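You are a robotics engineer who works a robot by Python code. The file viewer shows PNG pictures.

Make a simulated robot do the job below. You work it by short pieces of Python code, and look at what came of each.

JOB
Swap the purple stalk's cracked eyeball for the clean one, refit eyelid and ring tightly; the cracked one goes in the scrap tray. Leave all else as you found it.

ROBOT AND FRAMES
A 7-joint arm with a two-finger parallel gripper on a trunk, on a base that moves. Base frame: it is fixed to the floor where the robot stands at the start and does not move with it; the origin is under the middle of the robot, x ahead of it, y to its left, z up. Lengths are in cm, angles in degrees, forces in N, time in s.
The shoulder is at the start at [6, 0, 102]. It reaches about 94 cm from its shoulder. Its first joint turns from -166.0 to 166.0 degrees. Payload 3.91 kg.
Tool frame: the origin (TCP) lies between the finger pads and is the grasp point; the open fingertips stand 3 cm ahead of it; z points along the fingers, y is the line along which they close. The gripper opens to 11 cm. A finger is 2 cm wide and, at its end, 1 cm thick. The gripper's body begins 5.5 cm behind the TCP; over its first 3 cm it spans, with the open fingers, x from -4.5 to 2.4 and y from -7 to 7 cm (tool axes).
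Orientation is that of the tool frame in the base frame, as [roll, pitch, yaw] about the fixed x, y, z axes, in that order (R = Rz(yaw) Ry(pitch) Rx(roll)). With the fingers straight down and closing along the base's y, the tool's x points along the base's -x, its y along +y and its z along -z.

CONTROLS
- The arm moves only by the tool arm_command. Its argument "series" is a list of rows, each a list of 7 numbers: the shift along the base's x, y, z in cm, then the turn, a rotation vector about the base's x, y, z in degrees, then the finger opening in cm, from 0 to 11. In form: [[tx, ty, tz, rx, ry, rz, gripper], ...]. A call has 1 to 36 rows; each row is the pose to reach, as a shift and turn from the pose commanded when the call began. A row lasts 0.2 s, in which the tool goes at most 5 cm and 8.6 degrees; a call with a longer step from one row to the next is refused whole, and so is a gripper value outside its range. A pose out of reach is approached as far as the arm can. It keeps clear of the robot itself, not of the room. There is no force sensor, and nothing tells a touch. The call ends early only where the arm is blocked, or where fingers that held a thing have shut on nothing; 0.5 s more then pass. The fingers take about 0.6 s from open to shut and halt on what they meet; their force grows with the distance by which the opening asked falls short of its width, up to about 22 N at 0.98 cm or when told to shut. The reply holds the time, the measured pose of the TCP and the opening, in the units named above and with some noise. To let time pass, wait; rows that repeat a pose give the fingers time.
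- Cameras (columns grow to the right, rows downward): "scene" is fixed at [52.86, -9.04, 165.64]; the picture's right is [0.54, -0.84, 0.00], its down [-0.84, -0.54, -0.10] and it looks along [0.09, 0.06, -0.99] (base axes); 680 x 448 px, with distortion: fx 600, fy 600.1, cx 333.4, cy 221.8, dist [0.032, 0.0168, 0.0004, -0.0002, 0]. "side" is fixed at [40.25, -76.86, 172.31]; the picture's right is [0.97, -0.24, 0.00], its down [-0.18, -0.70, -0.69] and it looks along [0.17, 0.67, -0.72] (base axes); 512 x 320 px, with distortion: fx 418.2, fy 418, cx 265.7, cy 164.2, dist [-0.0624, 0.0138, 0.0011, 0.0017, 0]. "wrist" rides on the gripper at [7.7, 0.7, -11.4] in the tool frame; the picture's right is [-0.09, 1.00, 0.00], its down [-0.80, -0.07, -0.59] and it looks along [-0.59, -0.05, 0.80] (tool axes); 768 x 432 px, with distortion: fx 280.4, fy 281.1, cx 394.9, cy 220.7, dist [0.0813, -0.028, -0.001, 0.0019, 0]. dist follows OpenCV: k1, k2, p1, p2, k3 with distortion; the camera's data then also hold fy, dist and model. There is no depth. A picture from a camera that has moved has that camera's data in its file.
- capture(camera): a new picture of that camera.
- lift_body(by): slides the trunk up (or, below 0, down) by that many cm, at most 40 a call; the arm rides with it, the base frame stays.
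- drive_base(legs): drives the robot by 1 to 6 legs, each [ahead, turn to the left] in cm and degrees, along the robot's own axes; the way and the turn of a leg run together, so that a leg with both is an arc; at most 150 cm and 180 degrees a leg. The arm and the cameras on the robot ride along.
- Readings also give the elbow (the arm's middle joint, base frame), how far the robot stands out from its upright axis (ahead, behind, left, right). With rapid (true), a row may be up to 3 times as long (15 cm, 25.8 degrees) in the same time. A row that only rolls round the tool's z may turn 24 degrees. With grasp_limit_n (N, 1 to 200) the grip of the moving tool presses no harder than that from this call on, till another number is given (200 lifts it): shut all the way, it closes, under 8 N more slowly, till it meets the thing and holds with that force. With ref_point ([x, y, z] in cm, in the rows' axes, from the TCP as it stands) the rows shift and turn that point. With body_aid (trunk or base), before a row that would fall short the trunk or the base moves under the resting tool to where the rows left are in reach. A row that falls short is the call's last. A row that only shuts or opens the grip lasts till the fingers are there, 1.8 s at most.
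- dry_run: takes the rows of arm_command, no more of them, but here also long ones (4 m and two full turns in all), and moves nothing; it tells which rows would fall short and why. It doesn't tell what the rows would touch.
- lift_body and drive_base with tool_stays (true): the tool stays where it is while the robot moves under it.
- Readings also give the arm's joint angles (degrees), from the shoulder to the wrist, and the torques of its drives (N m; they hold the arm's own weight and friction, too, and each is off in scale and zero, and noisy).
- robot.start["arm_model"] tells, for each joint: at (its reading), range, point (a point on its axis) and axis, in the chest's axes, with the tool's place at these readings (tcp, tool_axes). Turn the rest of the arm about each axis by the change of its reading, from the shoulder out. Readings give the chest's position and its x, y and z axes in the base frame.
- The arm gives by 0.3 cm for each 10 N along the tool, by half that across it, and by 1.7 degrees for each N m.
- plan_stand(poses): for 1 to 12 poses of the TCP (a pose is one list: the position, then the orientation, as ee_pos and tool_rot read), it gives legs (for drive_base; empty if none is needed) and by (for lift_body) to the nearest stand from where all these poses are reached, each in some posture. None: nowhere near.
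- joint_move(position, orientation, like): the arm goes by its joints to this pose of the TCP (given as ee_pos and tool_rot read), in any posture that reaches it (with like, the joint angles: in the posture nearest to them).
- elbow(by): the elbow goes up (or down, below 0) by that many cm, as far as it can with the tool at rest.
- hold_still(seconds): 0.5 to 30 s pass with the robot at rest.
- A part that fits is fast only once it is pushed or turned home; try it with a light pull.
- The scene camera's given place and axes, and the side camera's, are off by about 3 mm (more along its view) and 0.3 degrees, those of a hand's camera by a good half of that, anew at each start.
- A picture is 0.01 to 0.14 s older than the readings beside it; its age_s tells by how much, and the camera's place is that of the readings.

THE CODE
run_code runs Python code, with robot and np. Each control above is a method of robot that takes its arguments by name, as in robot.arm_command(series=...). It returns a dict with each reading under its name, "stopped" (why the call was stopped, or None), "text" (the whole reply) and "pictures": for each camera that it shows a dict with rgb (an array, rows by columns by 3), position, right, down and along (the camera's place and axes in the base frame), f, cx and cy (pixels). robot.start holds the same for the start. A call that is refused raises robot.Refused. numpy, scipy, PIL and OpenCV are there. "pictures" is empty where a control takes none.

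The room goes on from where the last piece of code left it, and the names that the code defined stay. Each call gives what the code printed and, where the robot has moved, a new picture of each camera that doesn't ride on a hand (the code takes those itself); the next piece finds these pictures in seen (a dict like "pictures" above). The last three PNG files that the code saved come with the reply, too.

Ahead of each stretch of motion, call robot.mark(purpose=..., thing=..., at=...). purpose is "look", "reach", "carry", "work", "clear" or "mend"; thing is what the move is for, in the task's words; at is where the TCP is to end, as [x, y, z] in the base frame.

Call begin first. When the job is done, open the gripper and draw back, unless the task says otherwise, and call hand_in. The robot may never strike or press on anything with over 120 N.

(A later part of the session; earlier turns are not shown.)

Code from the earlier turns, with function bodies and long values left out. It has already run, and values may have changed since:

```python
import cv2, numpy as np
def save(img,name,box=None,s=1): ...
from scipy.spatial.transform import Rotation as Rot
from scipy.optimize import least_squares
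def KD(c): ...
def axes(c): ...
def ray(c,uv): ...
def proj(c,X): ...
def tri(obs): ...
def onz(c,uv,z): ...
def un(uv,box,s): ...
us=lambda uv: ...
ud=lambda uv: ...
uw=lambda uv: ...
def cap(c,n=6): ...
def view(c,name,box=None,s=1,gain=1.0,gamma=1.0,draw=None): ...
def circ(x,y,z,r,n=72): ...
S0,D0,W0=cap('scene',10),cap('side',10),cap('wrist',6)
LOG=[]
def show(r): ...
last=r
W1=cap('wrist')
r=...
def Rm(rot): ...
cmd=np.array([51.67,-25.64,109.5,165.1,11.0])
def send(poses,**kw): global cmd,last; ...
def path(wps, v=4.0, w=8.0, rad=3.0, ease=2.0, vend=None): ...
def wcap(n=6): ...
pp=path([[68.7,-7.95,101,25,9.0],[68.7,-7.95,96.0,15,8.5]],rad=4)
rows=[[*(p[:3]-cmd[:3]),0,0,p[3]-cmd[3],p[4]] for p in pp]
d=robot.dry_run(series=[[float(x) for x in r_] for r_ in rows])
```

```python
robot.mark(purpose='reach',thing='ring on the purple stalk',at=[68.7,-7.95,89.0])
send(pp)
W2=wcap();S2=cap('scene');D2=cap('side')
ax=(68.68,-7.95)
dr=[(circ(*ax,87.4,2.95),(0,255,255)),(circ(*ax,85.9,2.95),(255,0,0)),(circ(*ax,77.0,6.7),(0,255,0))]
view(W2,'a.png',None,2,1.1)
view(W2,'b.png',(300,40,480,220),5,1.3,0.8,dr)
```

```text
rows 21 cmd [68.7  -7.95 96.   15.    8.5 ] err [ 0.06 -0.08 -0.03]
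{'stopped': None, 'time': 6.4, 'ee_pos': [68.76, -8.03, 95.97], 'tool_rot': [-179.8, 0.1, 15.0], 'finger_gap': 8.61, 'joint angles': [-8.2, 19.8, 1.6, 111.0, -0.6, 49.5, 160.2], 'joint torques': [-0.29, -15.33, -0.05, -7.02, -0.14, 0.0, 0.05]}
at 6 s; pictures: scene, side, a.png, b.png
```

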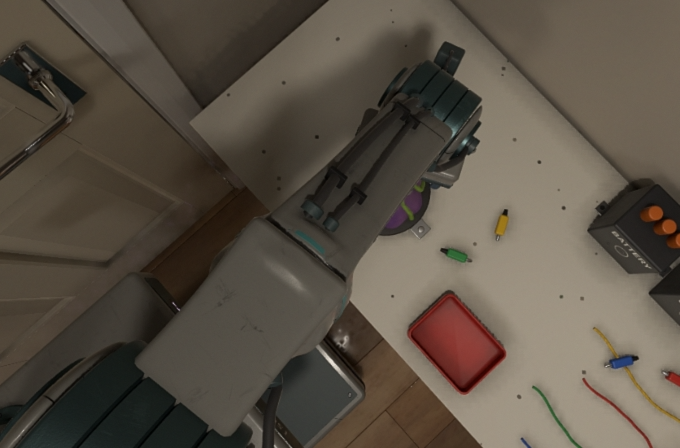

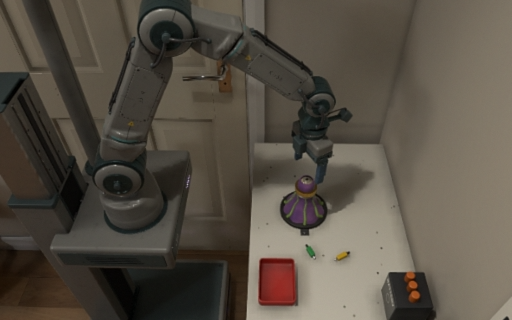

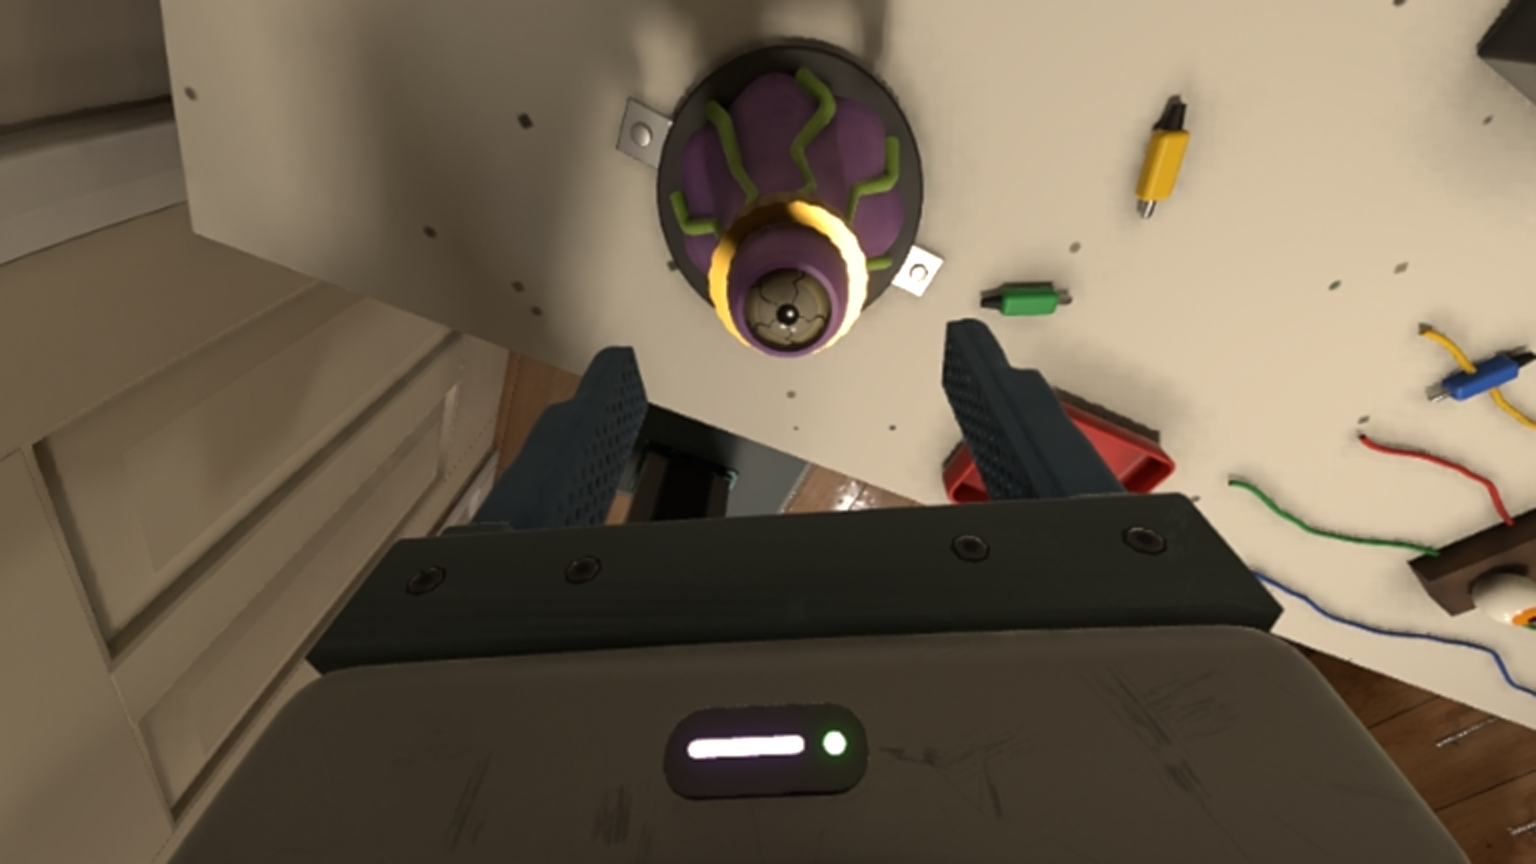

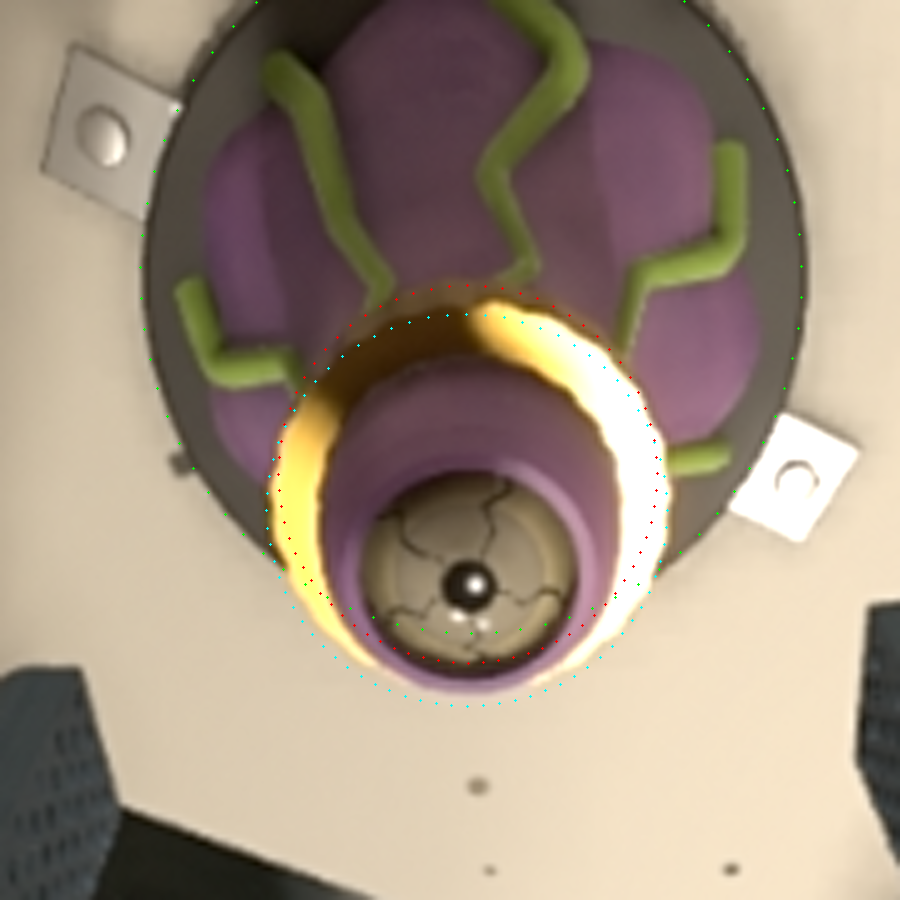

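```python
from scipy import ndimage as ndi
def dots(c,ks=15,thr=0.13,amin=2,amax=120):
    g=c['rgbf'].mean(2).astype(np.float32)
    bg=cv2.medianBlur(np.clip(g,0,255).astype(np.uint8),ks).astype(np.float32)
    bg=cv2.GaussianBlur(bg,(0,0),1)
    d=(bg-g)/np.maximum(bg,1)
    lab,n=ndi.label(d>thr); out=[]
    for i,sl in enumerate(ndi.find_objects(lab)):
        m=lab[sl]==i+1
        if not amin<=m.sum()<=amax or max(m.shape)>16: continue
        y0,y1,x0,x1=sl[0].start-3,sl[0].stop+3,sl[1].start-3,sl[1].stop+3
        if y0<0 or x0<0 or y1>g.shape[0] or x1>g.shape[1]: continue
        w=g[y0:y1,x0:x1]; b=np.r_[w[0],w[-1],w[:,0],w[:,-1]]
        if b.mean()<60 or b.std()/b.mean()>0.07: continue
        dd=np.clip(d[y0:y1,x0:x1]-0.05,0,None); yy,xx=np.mgrid[y0:y1,x0:x1]
        out.append([(dd*xx).sum()/dd.sum(),(dd*yy).sum()/dd.sum()])
    return np.array(out).reshape(-1,2)
def toolR(yaw): return Rm([180,0,yaw])
for Wc in [W0,W1,W2]:
    R=Rm(Wc['ee'][1]); print((R.T@(Wc['position']-Wc['ee'][0])).round(2), (axes(Wc)@R).round(4).tolist())
ds=dots(S0); DX=np.array([onz(S0,p,76.3) for p in ds])
nrm=np.array([0.965,-0.262]); k=(DX[:,:2]@nrm>54)&(DX[:,:2]@nrm<90)&(DX[:,1]<23); DX=DX[k]
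print(len(DX))
for nm,c in [('S',S0),('D',D0),('W0',W0),('W1',W1),('W2',W2)]:
    c['dots']=dots(c,ks=21 if nm[0]=='W' else 15,thr=0.10,amin=1)
    uv=proj(c,DX); dd=np.linalg.norm(uv[:,None]-c['dots'][None],axis=2)
    print(nm,len(c['dots']),[(i,(c['dots'][dd[i].argmin()]-uv[i]).round(1).tolist()) for i in range(len(DX)) if dd[i].min()<6])
```

```text
[  7.7    0.67 -11.61] [[-0.0887, 0.9961, -0.0001], [-0.8011, -0.0714, -0.5942], [-0.5919, -0.0527, 0.8043]]
[  7.52   0.58 -11.64] [[-0.0877, 0.9961, 0.0013], [-0.8001, -0.0697, -0.5958], [-0.5934, -0.0533, 0.8032]]
[  7.9    0.75 -11.54] [[-0.0878, 0.9961, -0.0018], [-0.7998, -0.0716, -0.596], [-0.5939, -0.0509, 0.803]]
23
S 44 [(0, [-0.0, 0.0]), (1, [-0.0, 0.0]), (2, [0.0, 0.0]), (3, [0.0, 0.0]), (4, [0.0, 0.0]), (5, [-0.0, 0.0]), (6, [0.0, 0.0]), (7, [-0.0, 0.0]), (8, [-0.0, -0.0]), (9, [0.0, 0.0]), (10, [0.0, -0.0]), (11, [0.0, -0.0]), (12, [0.0, 0.0]), (13, [0.0, 0.0]), (14, [0.0, 0.0]), (15, [0.0, -0.0]), (16, [0.0, 0.0]), (17, [-0.0, 0.0]), (18, [0.0, -0.0]), (19, [-0.0, -0.0]), (20, [-0.0, -0.0]), (21, [-0.0, 0.0]), (22, [0.0, -0.0])]
D 37 [(2, [-0.1, -1.9]), (3, [0.1, -2.0]), (4, [-0.3, -1.9]), (5, [-0.0, -1.6]), (6, [0.3, -1.3]), (7, [-0.4, -1.8]), (8, [0.4, -1.2]), (9, [-2.1, -0.4]), (10, [1.3, -3.2]), (11, [0.3, -1.0]), (13, [0.4, -1.0]), (14, [-0.1, -1.1]), (15, [0.4, -0.8]), (16, [-0.4, -1.3]), (17, [-0.6, -1.5]), (18, [-0.4, -1.3]), (19, [0.2, -0.9]), (20, [0.2, -0.7])]
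W0 44 [(5, [-0.6, -0.5]), (14, [-0.7, -0.7]), (16, [-0.6, -0.6]), (17, [-0.7, -0.6]), (18, [-0.6, -0.7]), (19, [-0.6, -0.9]), (22, [-0.5, -1.0])]
W1 47 [(0, [-1.8, 1.0]), (1, [-1.8, 0.8]), (2, [-1.6, 1.0]), (3, [-1.2, 0.9]), (4, [-1.9, 1.2]), (5, [-1.8, 1.1]), (6, [-1.3, 0.6]), (7, [-2.2, 1.5]), (8, [-1.2, 0.7]), (9, [-2.3, 1.4]), (10, [-2.2, 1.6]), (11, [-1.2, 0.7]), (13, [-1.1, 0.6]), (16, [-1.9, 1.4]), (17, [-1.9, 1.6]), (18, [-1.7, 1.4]), (19, [-1.0, 0.7]), (20, [-1.0, 0.6]), (22, [-0.9, 1.0])]
W2 27 [(5, [1.1, 0.1]), (7, [1.3, -0.3]), (9, [1.0, -0.3]), (14, [0.4, 0.1]), (15, [0.8, 0.3]), (16, [0.3, -0.3]), (17, [0.3, -0.5]), (18, [0.2, -0.4]), (19, [0.5, 0.2]), (20, [0.6, 0.3]), (21, [0.2, 0.4])]
at 6 s; pictures: none, as the robot has not moved
```

```python
HE0_t=np.array([7.7,0.68,-11.52]); HE0_R=axes(dict(right=[-0.088,0.9961,0],down=[-0.8003,-0.071,-0.5953],along=[-0.593,-0.0523,0.8035]))
def mk(c,pos,A):
    q=dict(c); q['position']=pos; q['right'],q['down'],q['along']=A; return q
def rv(v): return Rot.from_rotvec(np.radians(v)).as_matrix()
def wcam(c,he,dp=np.zeros(6)):
    R=rv(dp[3:])@Rm(c['ee'][1]); p=c['ee'][0]+dp[:3]
    q=mk(c,p+R@(HE0_t+he[:3]),(R@rv(he[3:])@HE0_R.T).T); q['tool']=(p,R); return q
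def fcam(c,dp): return mk(c,c['position']+dp[:3],(rv(dp[3:])@axes(c).T).T)
def fproj(c,X):
    Xc=(np.atleast_2d(X)-c['position'])@np.array([c['right'],c['down'],c['along']]).T
    x=Xc[:,0]/Xc[:,2];y=Xc[:,1]/Xc[:,2];r2=x*x+y*y;k1,k2,p1,p2,k3=c['dist']
    f=1+k1*r2+k2*r2**2+k3*r2**3
    uv=np.c_[c['f']*(x*f+2*p1*x*y+p2*(r2+2*x*x))+c['cx'],c['fy']*(y*f+p1*(r2+2*y*y)+2*p2*x*y)+c['cy']]
    uv[(r2>3.2)|(Xc[:,2]<0)]=-999
    return uv
def match(c,cc,X,tol):
    if 'dots' not in c: c['dots']=dots(c,ks=25,thr=0.10,amin=1,amax=200)
    if len(c['dots'])==0: return np.array([],int),np.zeros((0,2))
    uv=fproj(cc,X); dd=np.linalg.norm(uv[:,None]-c['dots'][None],axis=2)
    idx=[i for i in range(len(X)) if dd[i].min()<tol and dd[:,dd[i].argmin()].argmin()==i]
    return np.array(idx,int),c['dots'][dd[idx].argmin(1)] if idx else np.zeros((0,2))
WS=[W0,W1,W2]
for c in [S0,D0]+WS: c['m']=match(c,c,DX,3.2)
i,u=D0['m']; kk=~np.isin(i,[9,10]); D0['m']=(i[kk],u[kk])
def darkc(c,uv,r):
    x,y=int(round(uv[0])),int(round(uv[1])); g=c['rgbf'].mean(2)[y-r:y+r+1,x-r:x+r+1]
    yy,xx=np.mgrid[y-r:y+r+1,x-r:x+r+1]; w=np.clip((np.median(g)+g.min())/2*1.2-g,0,None)*((xx-uv[0])**2+(yy-uv[1])**2<r*r)
    return np.array([(w*xx).sum(),(w*yy).sum()])/w.sum()
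S0['pup']=darkc(S0,us((515,347)),5); D0['pup']=darkc(D0,ud((421,174)),2); W1['pup']=np.array(un((686,716),(490,95),8)); W2['pup']=np.array(un((469,586),(300,40),5))
def BA(WS,DX,verbose=True):
    n=len(WS); m=len(DX)
    def unpack(x):
        cams=[fcam(S0,x[:6]),fcam(D0,x[6:12])]+[wcam(c,x[12:18],x[22+6*i:28+6*i]) for i,c in enumerate(WS)]
        return cams,np.c_[x[22+6*n:].reshape(-1,2),np.full(m,x[18])],x[19:22]
    def res(x):
        cams,X,pup=unpack(x); out=[x[:12]/0.35,x[12:18]/0.2,(x[22:22+6*n].reshape(-1,6)/[.05,.05,.05,.1,.1,.1]).ravel()]
        for c in cams:
            i,u=c['m']; out.append(((fproj(c,X[i])-u)/0.15).ravel())
            if 'pup' in c: out.append((fproj(c,pup)[0]-c['pup'])/0.25)
        return np.concatenate(out)
    x0=np.r_[np.zeros(18),DX[0,2],68.68,-7.95,90.1,np.zeros(6*n),DX[:,:2].ravel()]
    s=least_squares(res,x0,loss='soft_l1',f_scale=2); x=s.x
    sd=np.sqrt(np.diag(np.linalg.pinv(s.jac.T@s.jac)))
    if verbose:
        print('rms',np.sqrt(np.mean(s.fun**2)).round(2),'max',np.abs(s.fun).max().round(1));print('scene',x[:6].round(2),'side',x[6:12].round(2));print('HE',x[12:18].round(2),sd[12:18].round(2))
        print('table',x[18].round(2),'pupil',x[19:22].round(2),sd[18:22].round(2)); print(x[22:22+6*n].reshape(-1,6).round(2))
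    return (*unpack(x),x)
cams,DX,PUP,XB=BA(WS,DX)
```

```text
rms 0.41 max 1.7
scene [-0.36 -0.05  0.06  0.02 -0.15  0.04] side [ 0.02  0.45 -0.45 -0.28  0.02 -0.01]
HE [ 0.12  0.08 -0.11  0.1  -0.04 -0.07] [0.07 0.06 0.18 0.06 0.07 0.13]
table 76.22 pupil [68.64 -7.97 89.56] [0.23 0.05 0.05 0.21]
[[-0.01  0.02  0.    0.    0.03  0.01]
 [ 0.01 -0.02  0.02 -0.03 -0.    0.  ]
 [ 0.01 -0.   -0.02 -0.01  0.04  0.01]]
at 6 s; pictures: none, as the robot has not moved
```

```python
HE=XB[12:18].copy(); Sc,Dc=cams[0],cams[1]
def toolcam(c,he=None):
    he=HE if he is None else he
    return mk(c,HE0_t+he[:3],(rv(he[3:])@HE0_R.T).T)
T=toolcam(W2)
for g,pts in [(8.61,[(632,347),(647,402),(948,322),(943,385)]),(11.01,[(589,350),(608,405),(993,316),(985,378)])]:
    print(g,[onz(T,uw(p),3.0).tolist() for p in pts])
ax=PUP[:2]
dr=[(circ(*ax,87.0,2.95),(0,255,255)),(circ(*ax,85.7,2.95),(255,0,0)),(circ(*ax,89.9,1.55),(0,255,0)),(circ(*ax,87.0,2.25),(0,255,0))]
a=view(cams[3],'a.png',(525,140,600,205),12,1.4,0.8,dr)
b=view(cams[1],'b.png',(285,170,327,210),22,1.4,0.8,dr)
view(cams[4],'c.png',(345,85,445,185),9,1.3,0.7,dr)
```

```text
8.61 [[0.76, -4.44, 3.0], [-1.1, -4.46, 3.0], [0.75, 4.52, 3.0], [-1.28, 4.54, 3.0]]
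11.01 [[0.76, -5.68, 3.0], [-1.11, -5.67, 3.0], [0.81, 5.72, 3.0], [-1.15, 5.75, 3.0]]
at 6 s; pictures: a.png, b.png, c.png
```

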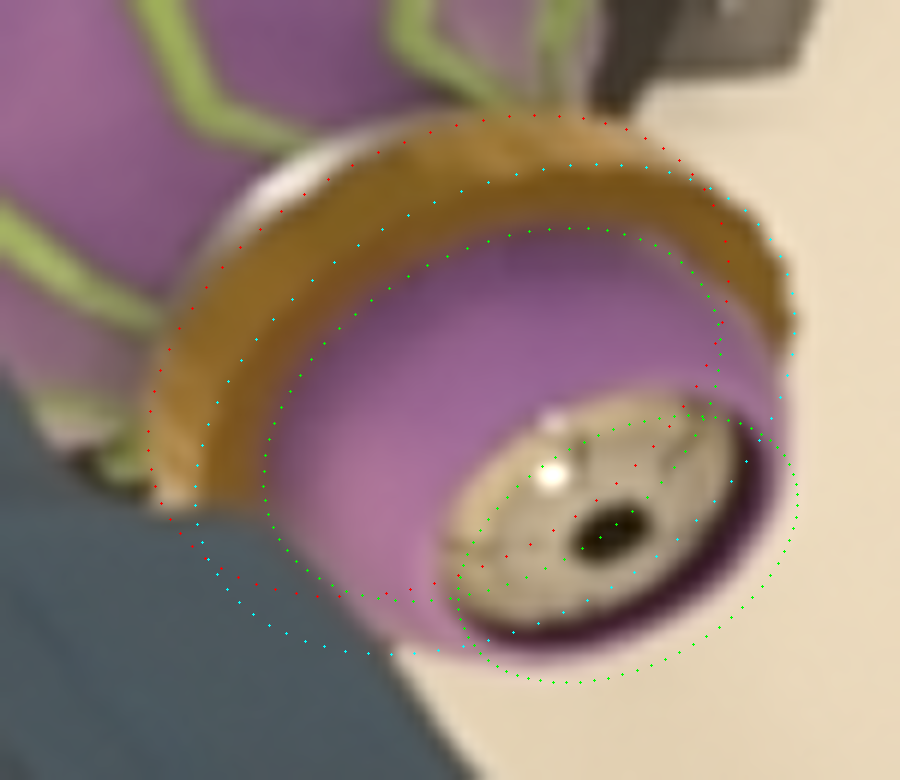

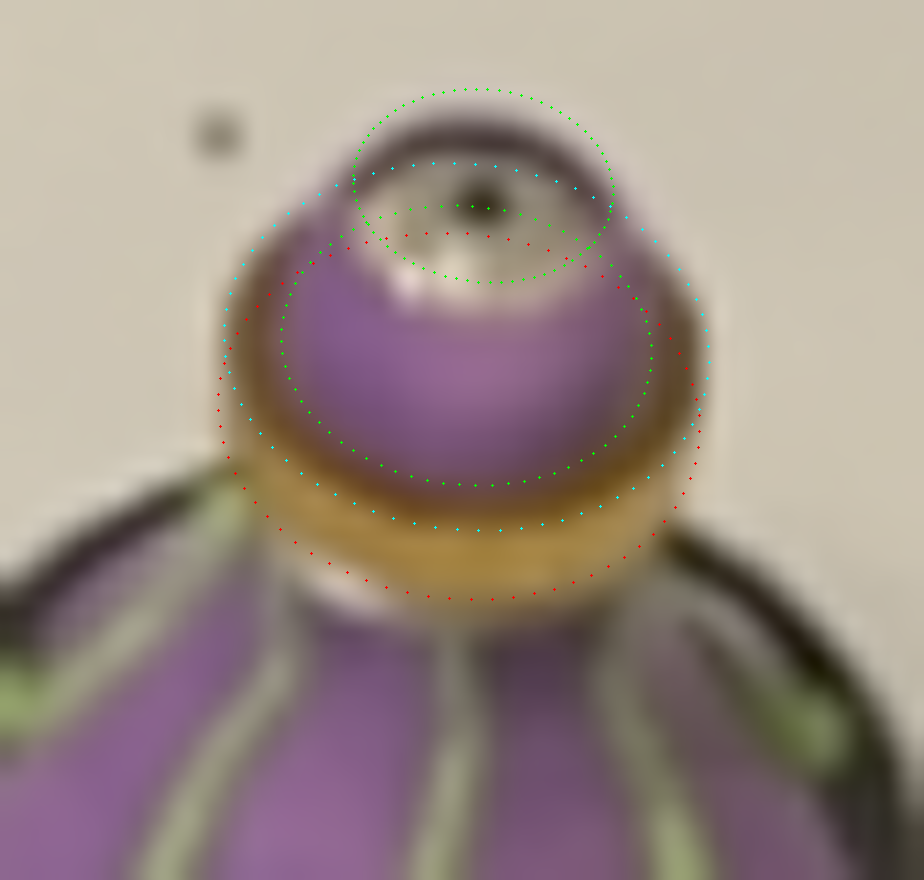

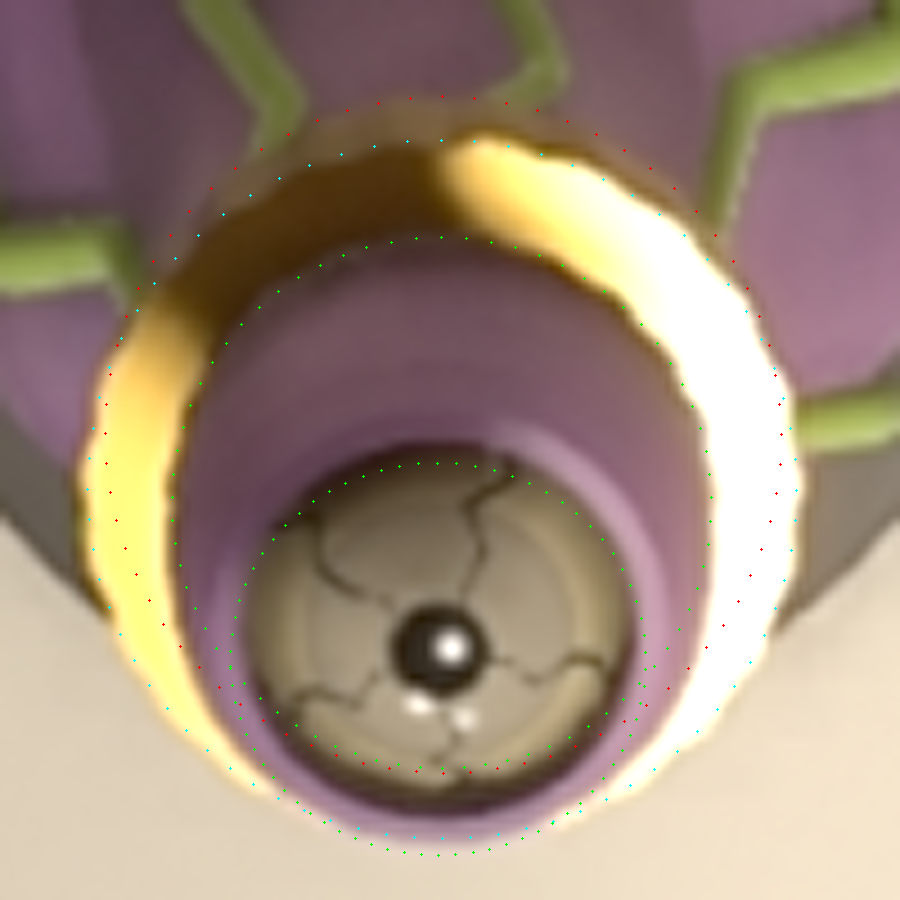

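```python
TIP=2.7
AX=np.array([68.62,-7.93])
robot.mark(purpose='reach',thing='ring on the purple stalk',at=[*AX,88.55])
send(path([[*AX,88.55,15,7.4]],v=3))
W3=wcap()
def addview(Wn,tol=3):
    global cams,DX,PUP,XB,HE,Sc,Dc
    Wn['m']=match(Wn,wcam(Wn,HE),DX,tol); print('matched',len(Wn['m'][0]))
    WS.append(Wn); cams,DX,PUP,XB=BA(WS,DX); HE=XB[12:18].copy(); Sc,Dc=cams[:2]
    return cams[-1]
c=addview(W3)
ax=PUP[:2]
dr=[(circ(*ax,87.0,2.95),(0,255,255)),(circ(*ax,85.7,2.95),(255,0,0)),(circ(*ax,89.4,1.5),(0,255,0)),(PUP,(255,0,0))]
view(c,'a.png',None,2,1.1)
view(c,'b.png',(300,110,500,260),6,1.3,0.7,dr)
```

```text
rows 5 cmd [68.62 -7.93 88.55 15.    7.4 ] err [ 0.07 -0.04  0.1 ]
{'stopped': None, 'time': 7.7, 'ee_pos': [68.69, -7.97, 88.65], 'tool_rot': [-179.8, 0.1, 15.0], 'finger_gap': 7.47, 'joint angles': [-7.3, 27.0, 2.7, 114.6, -1.8, 38.7, 161.3], 'joint torques': [-1.22, -16.32, -0.17, -5.94, -0.08, -0.02, 0.13]}
matched 6
rms 0.41 max 1.7
scene [-0.35 -0.07  0.03  0.04 -0.15  0.03] side [ 0.05  0.57 -0.52 -0.27  0.02 -0.02]
HE [ 0.09  0.11 -0.13  0.1  -0.05 -0.08] [0.06 0.05 0.18 0.05 0.07 0.13]
table 76.34 pupil [68.63 -7.97 89.66] [0.22 0.05 0.05 0.2 ]
[[-0.    0.01  0.01 -0.01  0.02  0.  ]
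 [ 0.   -0.01  0.03 -0.02  0.01 -0.  ]
 [ 0.02  0.03  0.02  0.01  0.03 -0.  ]
 [-0.01 -0.03 -0.05 -0.02  0.01  0.02]]
at 8 s; pictures: scene, side, a.png, b.png
```

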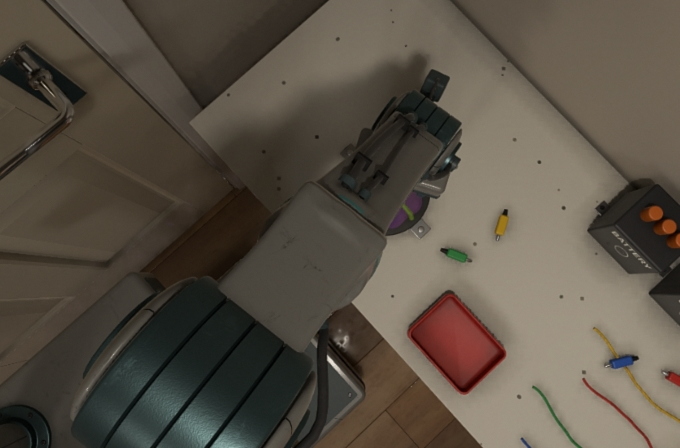

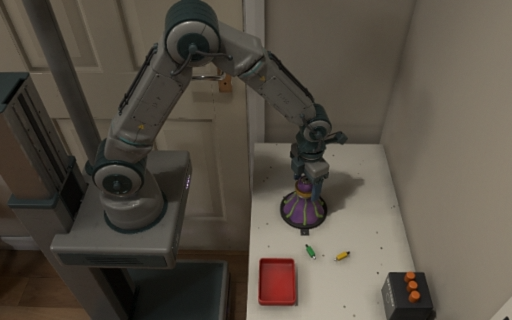

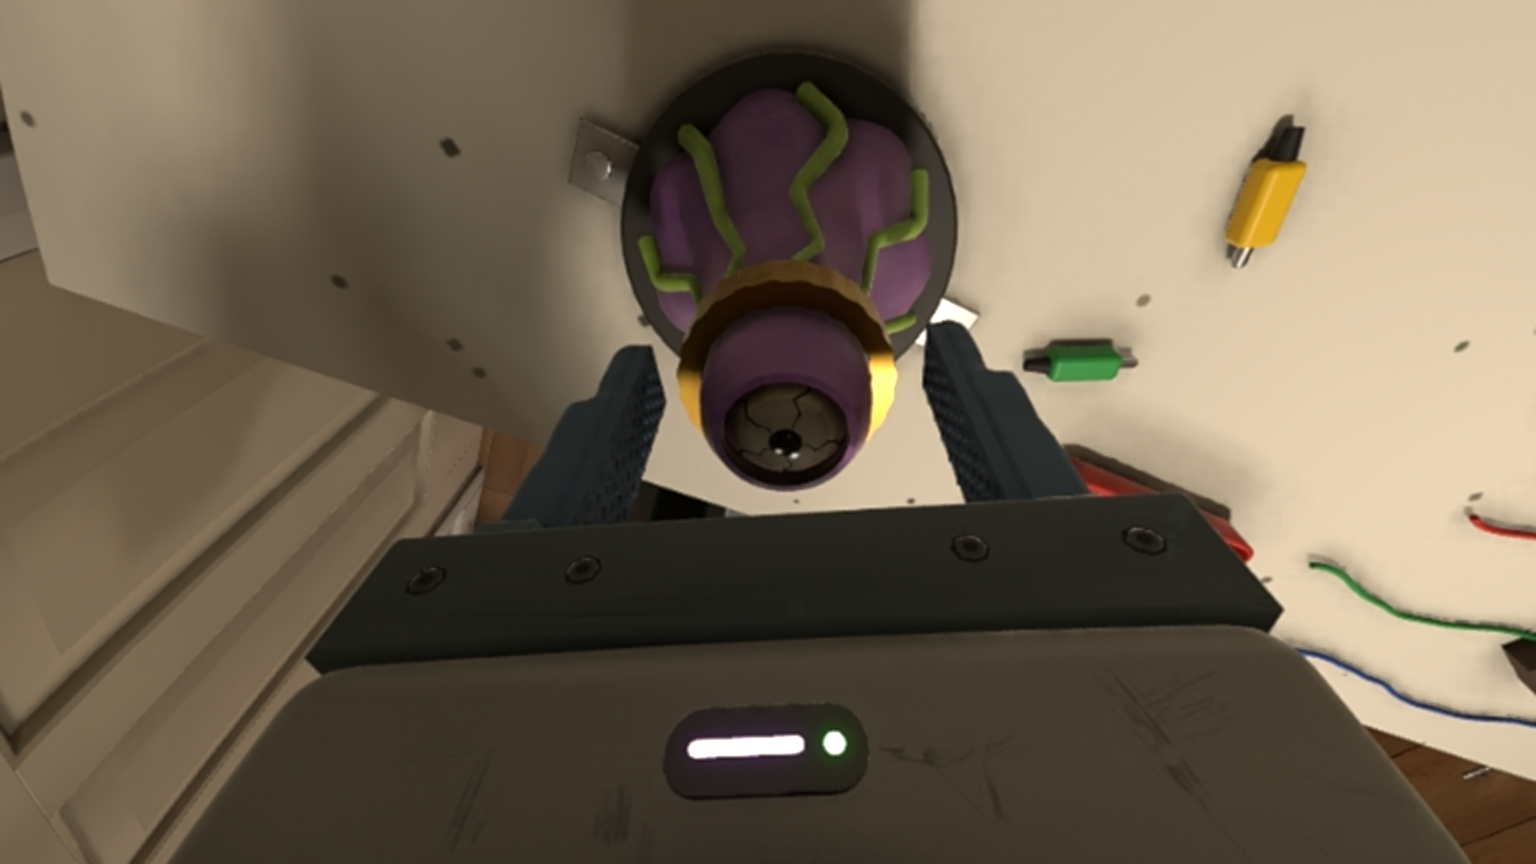

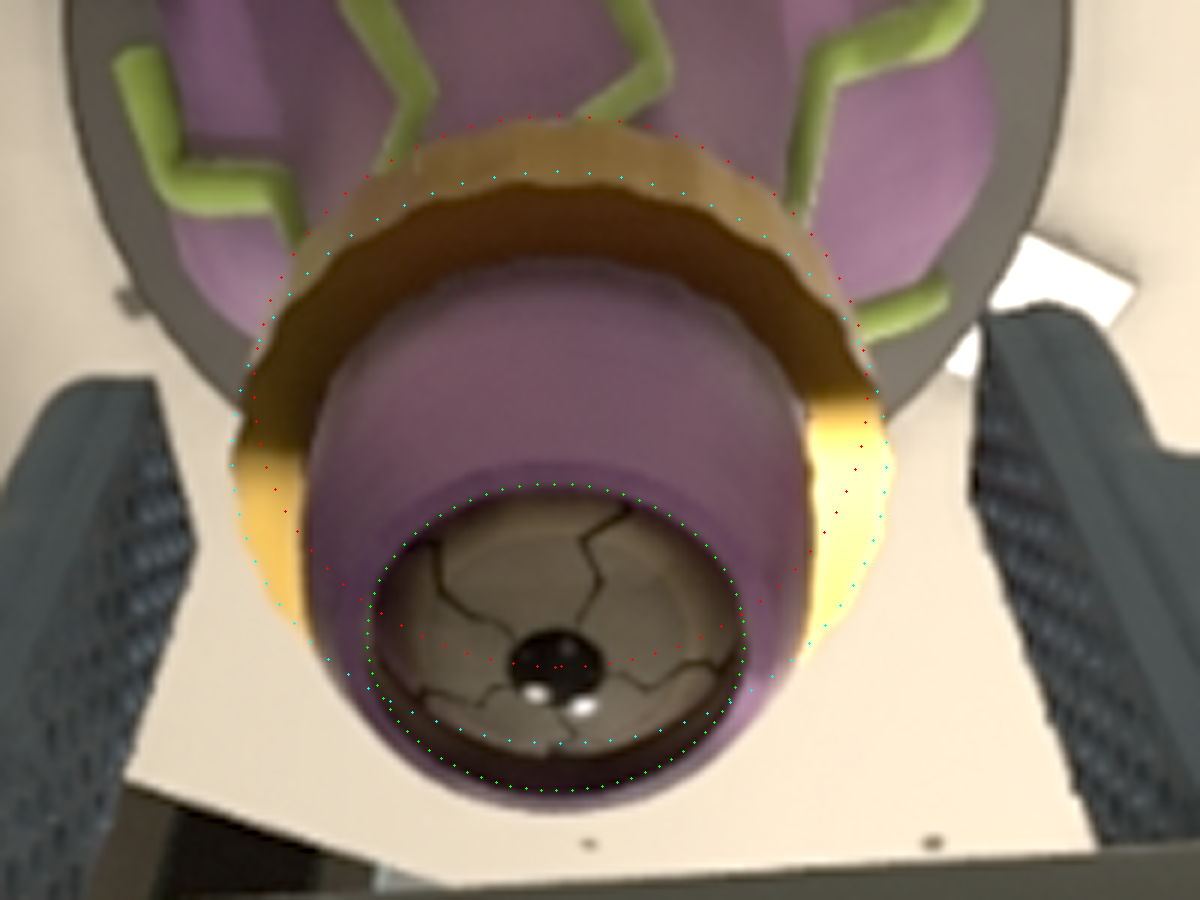

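```python
robot.mark(purpose='work',thing='ring (unscrew it)',at=[*AX,88.6])
send([[*AX,88.55,15,0]])
G0=wcap()
send([[*AX,88.55,15+a,0] for a in [3,9,18,30,45,60,74,85,90]])
G1=wcap()
view(G0,'a.png',(300,110,500,260),6,1.3,0.7)
view(G1,'b.png',(300,110,500,260),6,1.3,0.7)
```

```text
rows 1 cmd [68.62 -7.93 88.55 15.    0.  ] err [0.17 0.   0.09]
{'stopped': None, 'time': 8.7, 'ee_pos': [68.79, -7.93, 88.64], 'tool_rot': [-179.9, 0.1, 15.0], 'finger_gap': 5.84, 'joint angles': [-7.5, 26.9, 2.7, 114.6, -1.9, 38.7, 161.4], 'joint torques': [0.6, -15.77, -0.45, -7.21, -0.37, -0.21, 0.12]}
rows 9 cmd [ 68.62  -7.93  88.55 105.     0.  ] err [ 0.17 -0.01  0.13]
{'stopped': None, 'time': 10.9, 'ee_pos': [68.79, -7.94, 88.68], 'tool_rot': [-179.9, -0.3, 104.6], 'finger_gap': 5.84, 'joint angles': [9.9, 28.9, 24.0, 114.6, -17.3, 40.2, 85.2], 'joint torques': [0.85, -15.52, 1.34, -7.12, -0.49, -0.15, 0.02]}
at 11 s; pictures: scene, side, a.png, b.png
```

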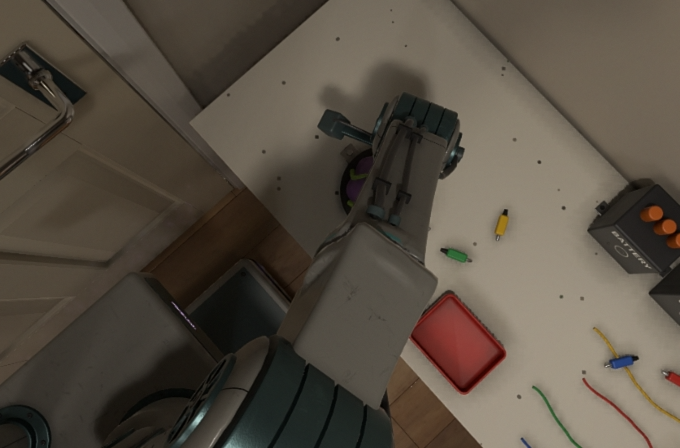

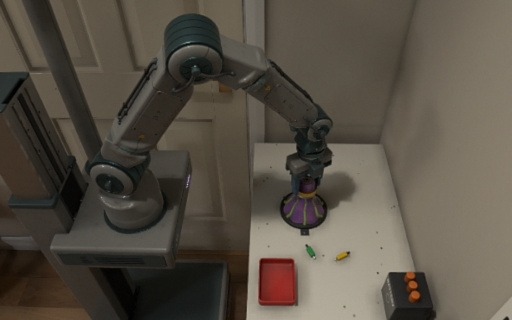

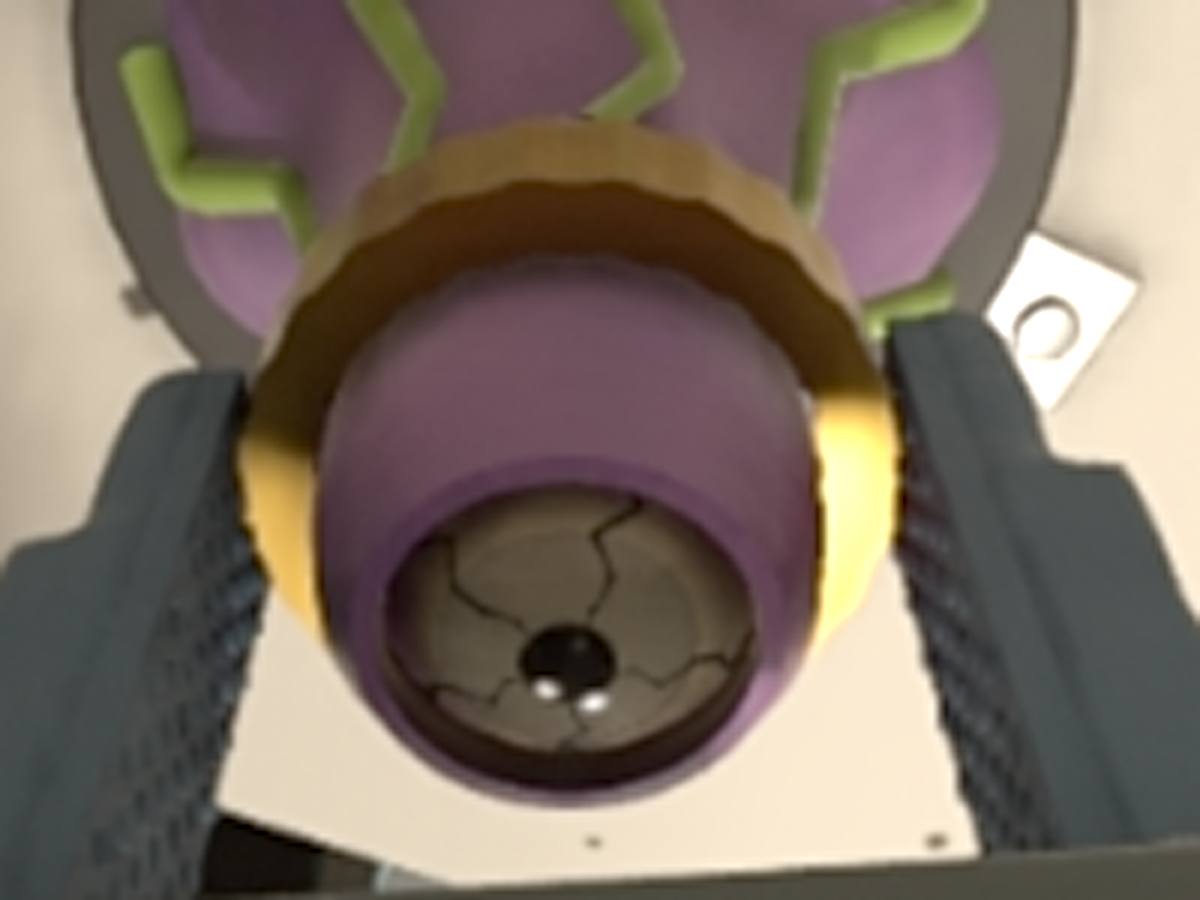

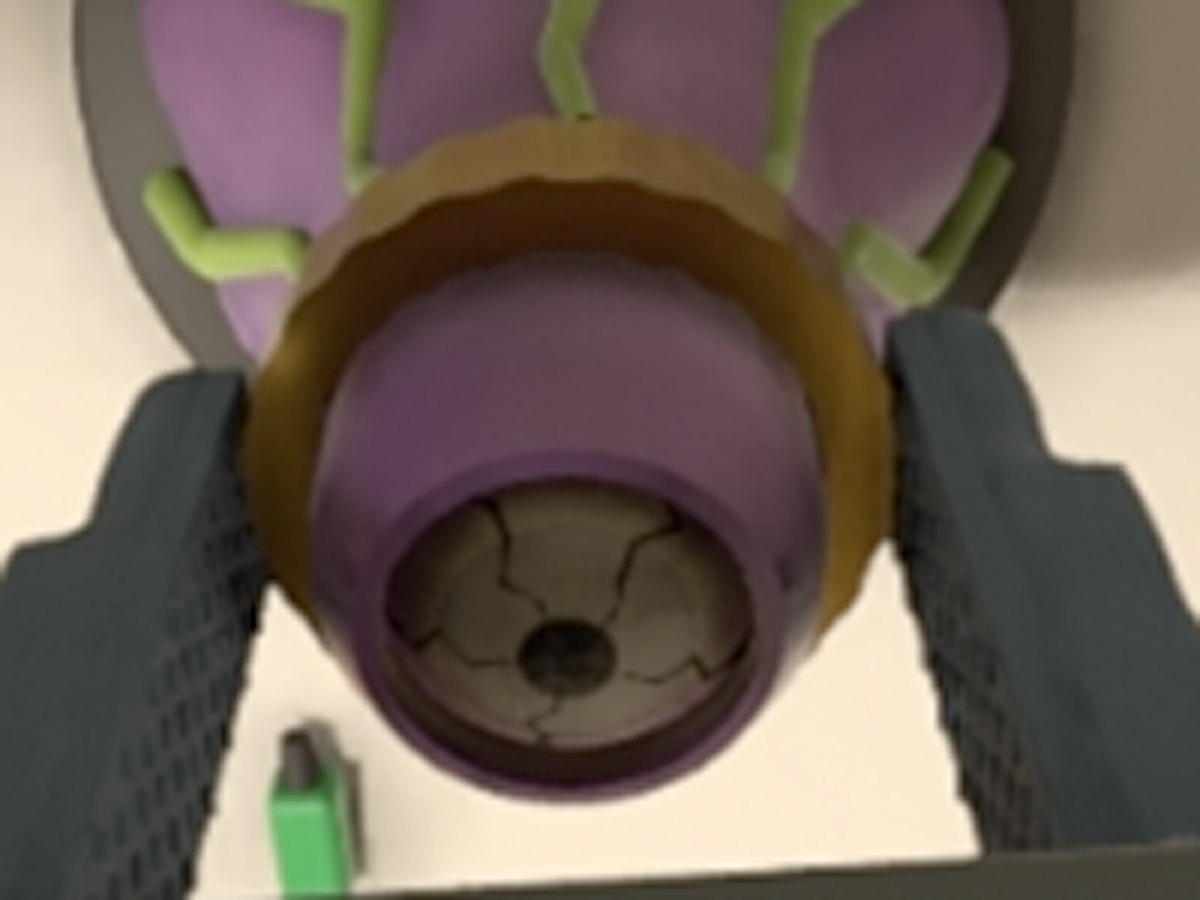

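```python
def turn(y1,z1,step=20,ease=2.0):
    y0,z0=cmd[3],cmd[2]; L=abs(y1-y0)/step; n=int(np.ceil(L+ease))
    t=np.linspace(0,n,n*50+1); vel=np.minimum(1,np.minimum(t/ease,(n-t)/ease))
    s=np.r_[0,np.cumsum((vel[1:]+vel[:-1])/2)]; s=(s/s[-1])[50::50]
    return [[cmd[0],cmd[1],z0+(z1-z0)*k,y0+(y1-y0)*k,cmd[4]] for k in s]
try:
    send(turn(340,88.9)+[[*AX,89.1,340,0]])
except robot.Refused as e:
    print('refused',e)
G2=wcap()
view(G2,'b.png',(300,110,500,260),6,1.3,0.7)
```

```text
rows 15 cmd [ 68.62  -7.93  89.1  340.     0.  ] err [ 0.08  0.03 -0.28]
{'stopped': None, 'time': 14.0, 'ee_pos': [68.7, -7.9, 88.82], 'tool_rot': [179.9, 0.4, -20.2], 'finger_gap': 5.8, 'joint angles': [42.5, 54.7, 74.3, 114.5, -60.8, 64.0, -114.7], 'joint torques': [1.68, -19.74, 9.68, -7.03, -0.81, 0.46, 0.02]}
at 14 s; pictures: scene, side, b.png
```

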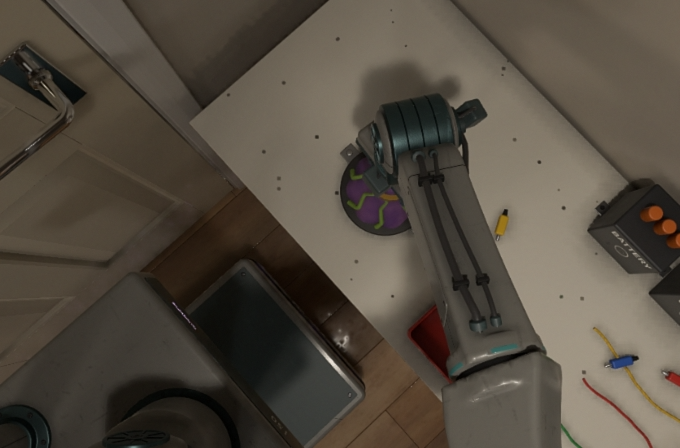

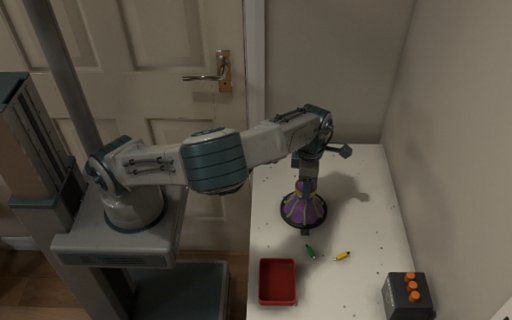

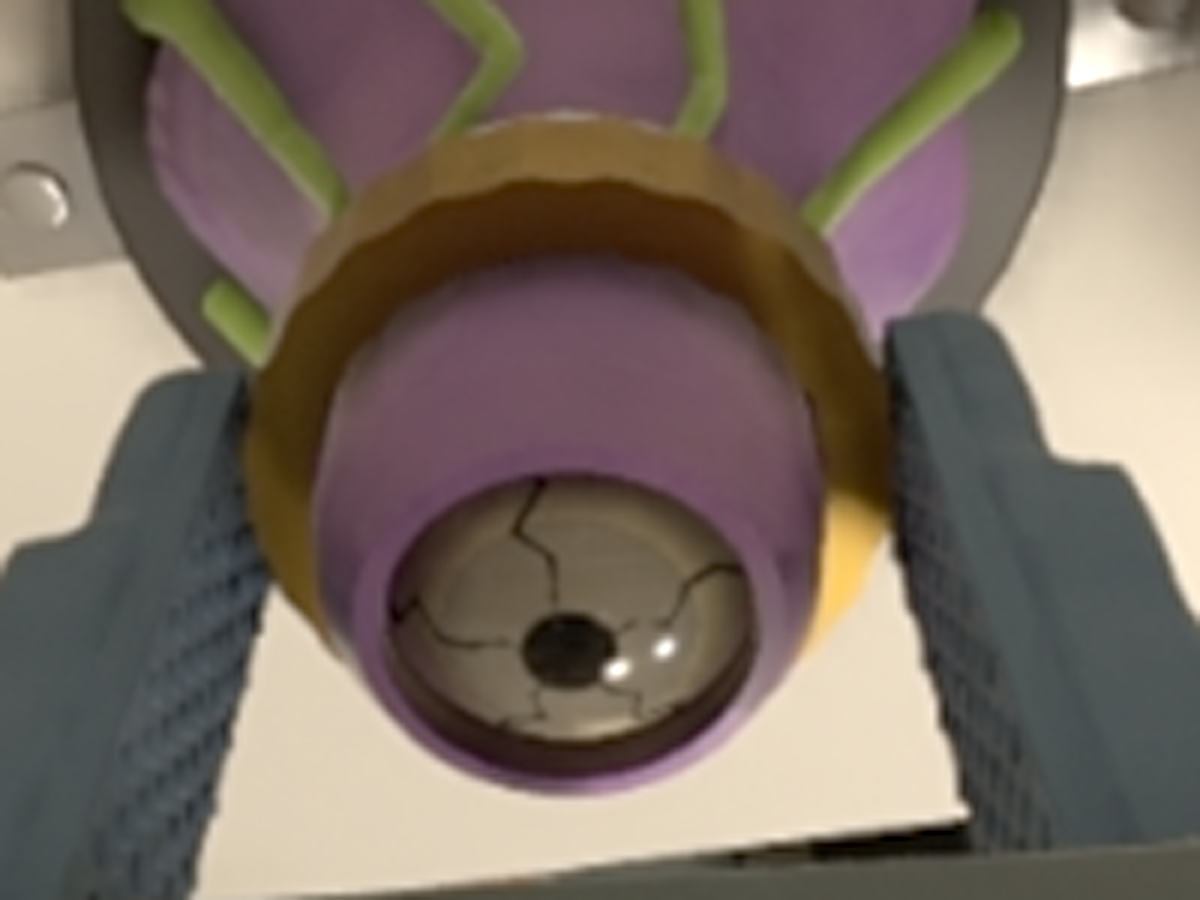

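```python
print(last['elbow'])
d=robot.dry_run(series=[[0,0,0,0,0,a,0] for a in (10,30,50,60)]); print(d['text'])
send(turn(400,89.1))
print(last['elbow'])
G3=wcap()
view(G3,'b.png',(300,110,500,260),6,1.3,0.7)
```

```text
[43.69, -28.47, 123.3]
every row is in reach
rows 5 cmd [ 68.62  -7.93  89.1  400.     0.  ] err [-0.02 -0.02 -0.22]
{'stopped': None, 'time': 15.4, 'ee_pos': [68.6, -7.95, 88.88], 'tool_rot': [-179.9, -0.1, 39.9], 'finger_gap': 5.8, 'joint angles': [44.8, 62.5, 81.4, 114.8, -67.5, 71.6, -170.6], 'joint torques': [1.18, -18.32, 10.44, -5.71, -1.07, 0.31, 0.05]}
[44.18, -31.43, 119.01]
at 15 s; pictures: scene, side, b.png
```

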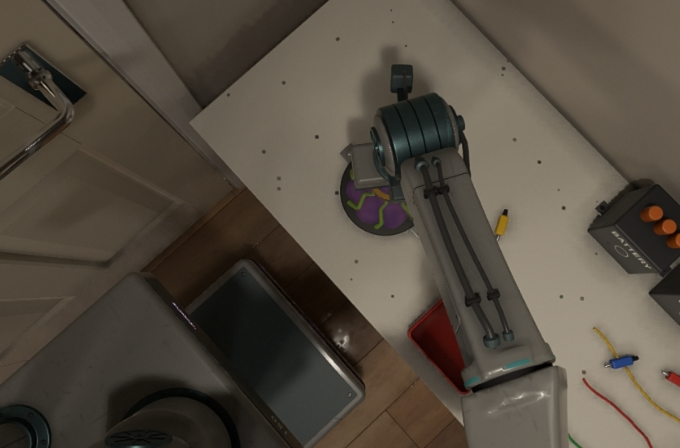

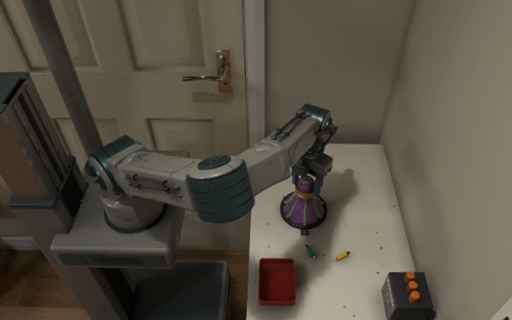

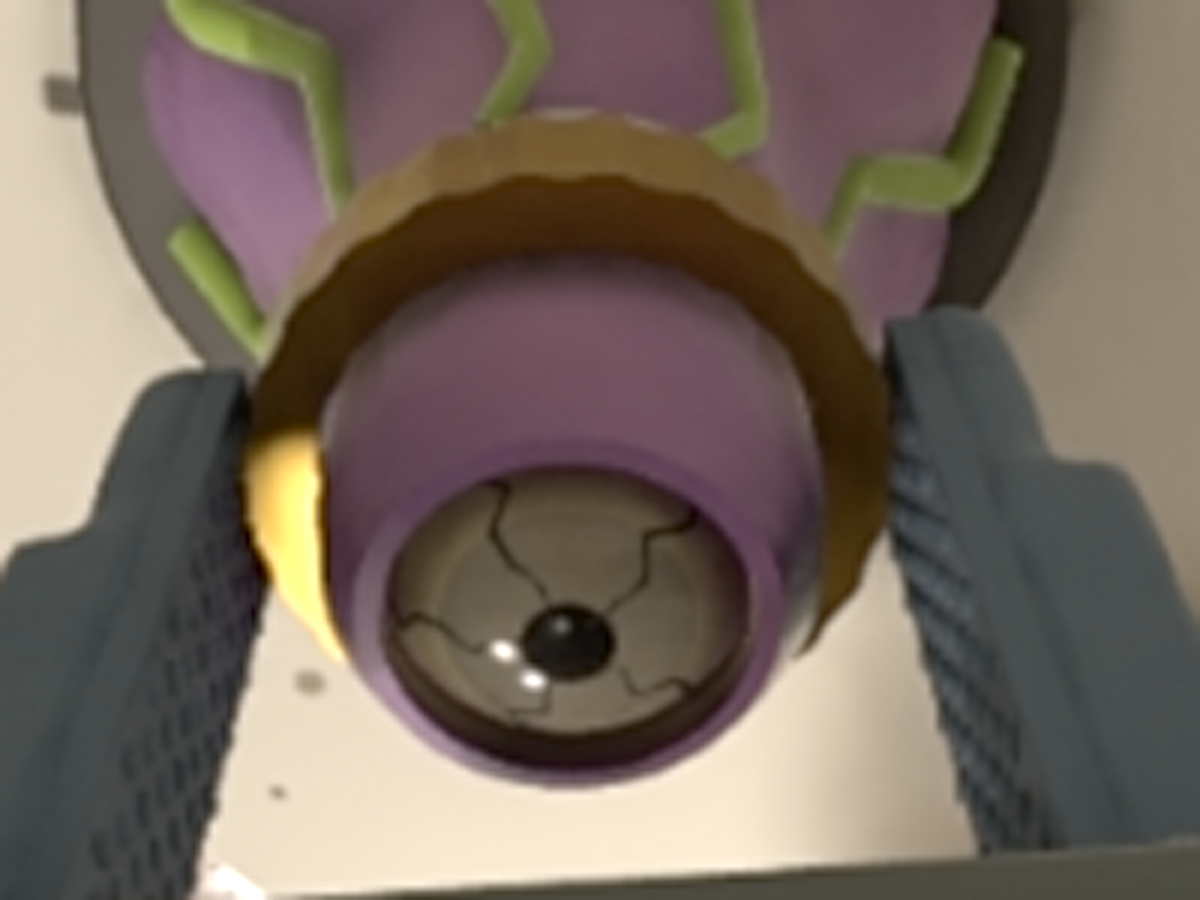

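```python
send([[*AX,89.4,400,0]])
G4=wcap()
view(G4,'b.png',(300,110,500,260),6,1.3,0.7)
ub=lambda p:np.array(un(p,(300,110),6))
W3['pup']=ub((558,667));G0['pup']=ub((567,663));G1['pup']=ub((567,657));G2['pup']=ub((570,651));G3['pup']=ub((568,641))
for g in [G0,G1,G2,G3]:
    g['m']=match(g,wcam(g,HE),DX,4); print(len(g['m'][0])); WS.append(g)
c=addview(G4,4)
for c in cams[2:]: print(c['cmd'],c['tool'][0].round(2))
```

```text
rows 1 cmd [ 68.62  -7.93  89.4  400.     0.  ] err [ 0.03  0.04 -0.24]
{'stopped': None, 'time': 15.9, 'ee_pos': [68.65, -7.89, 89.16], 'tool_rot': [-179.9, -0.1, 40.2], 'finger_gap': 5.8, 'joint angles': [45.1, 63.3, 82.3, 114.8, -67.9, 72.5, -170.5], 'joint torques': [0.65, -19.78, 11.59, -7.28, -0.95, 0.29, 0.05]}
6
4
6
12
matched 12
rms 0.47 max 2.8
scene [-0.38  0.04  0.07 -0.02 -0.18  0.03] side [ 0.05  0.47 -0.37 -0.3   0.03 -0.02]
HE [ 0.14  0.08 -0.08  0.09 -0.03 -0.07] [0.04 0.04 0.17 0.04 0.05 0.11]
table 76.22 pupil [68.68 -7.95 89.54] [0.19 0.03 0.03 0.18]
[[ 0.    0.03  0.02  0.   -0.03  0.02]
 [ 0.04 -0.    0.06 -0.06 -0.03 -0.01]
 [ 0.04  0.02  0.02 -0.02  0.04  0.01]
 [ 0.   -0.03 -0.07 -0.07  0.04  0.05]
 [-0.1   0.01  0.   -0.01  0.07  0.03]
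 [-0.14 -0.01  0.    0.05  0.05  0.11]
 [ 0.02 -0.02 -0.01 -0.02 -0.06  0.01]
 [ 0.07  0.04  0.04 -0.02 -0.06 -0.06]
 [ 0.   -0.05 -0.08  0.08 -0.03 -0.18]]
[ 38.77 -13.92 109.55 180.    11.  ] [ 38.79 -13.86 109.54]
[ 51.67 -25.64 109.5  165.1   11.  ] [ 51.71 -25.64 109.54]
[68.7  -7.95 96.   15.    8.5 ] [68.8  -8.01 95.99]
[68.62 -7.93 88.55 15.    7.4 ] [68.69 -8.   88.58]
[68.62 -7.93 88.55 15.    0.  ] [68.69 -7.92 88.64]
[ 68.62  -7.93  88.55 105.     0.  ] [68.65 -7.95 88.68]
[ 68.62  -7.93  89.1  340.     0.  ] [68.72 -7.92 88.81]
[ 68.62  -7.93  89.1  400.     0.  ] [68.67 -7.91 88.92]
[ 68.62  -7.93  89.4  400.     0.  ] [68.65 -7.94 89.08]
at 16 s; pictures: scene, side, b.png
```

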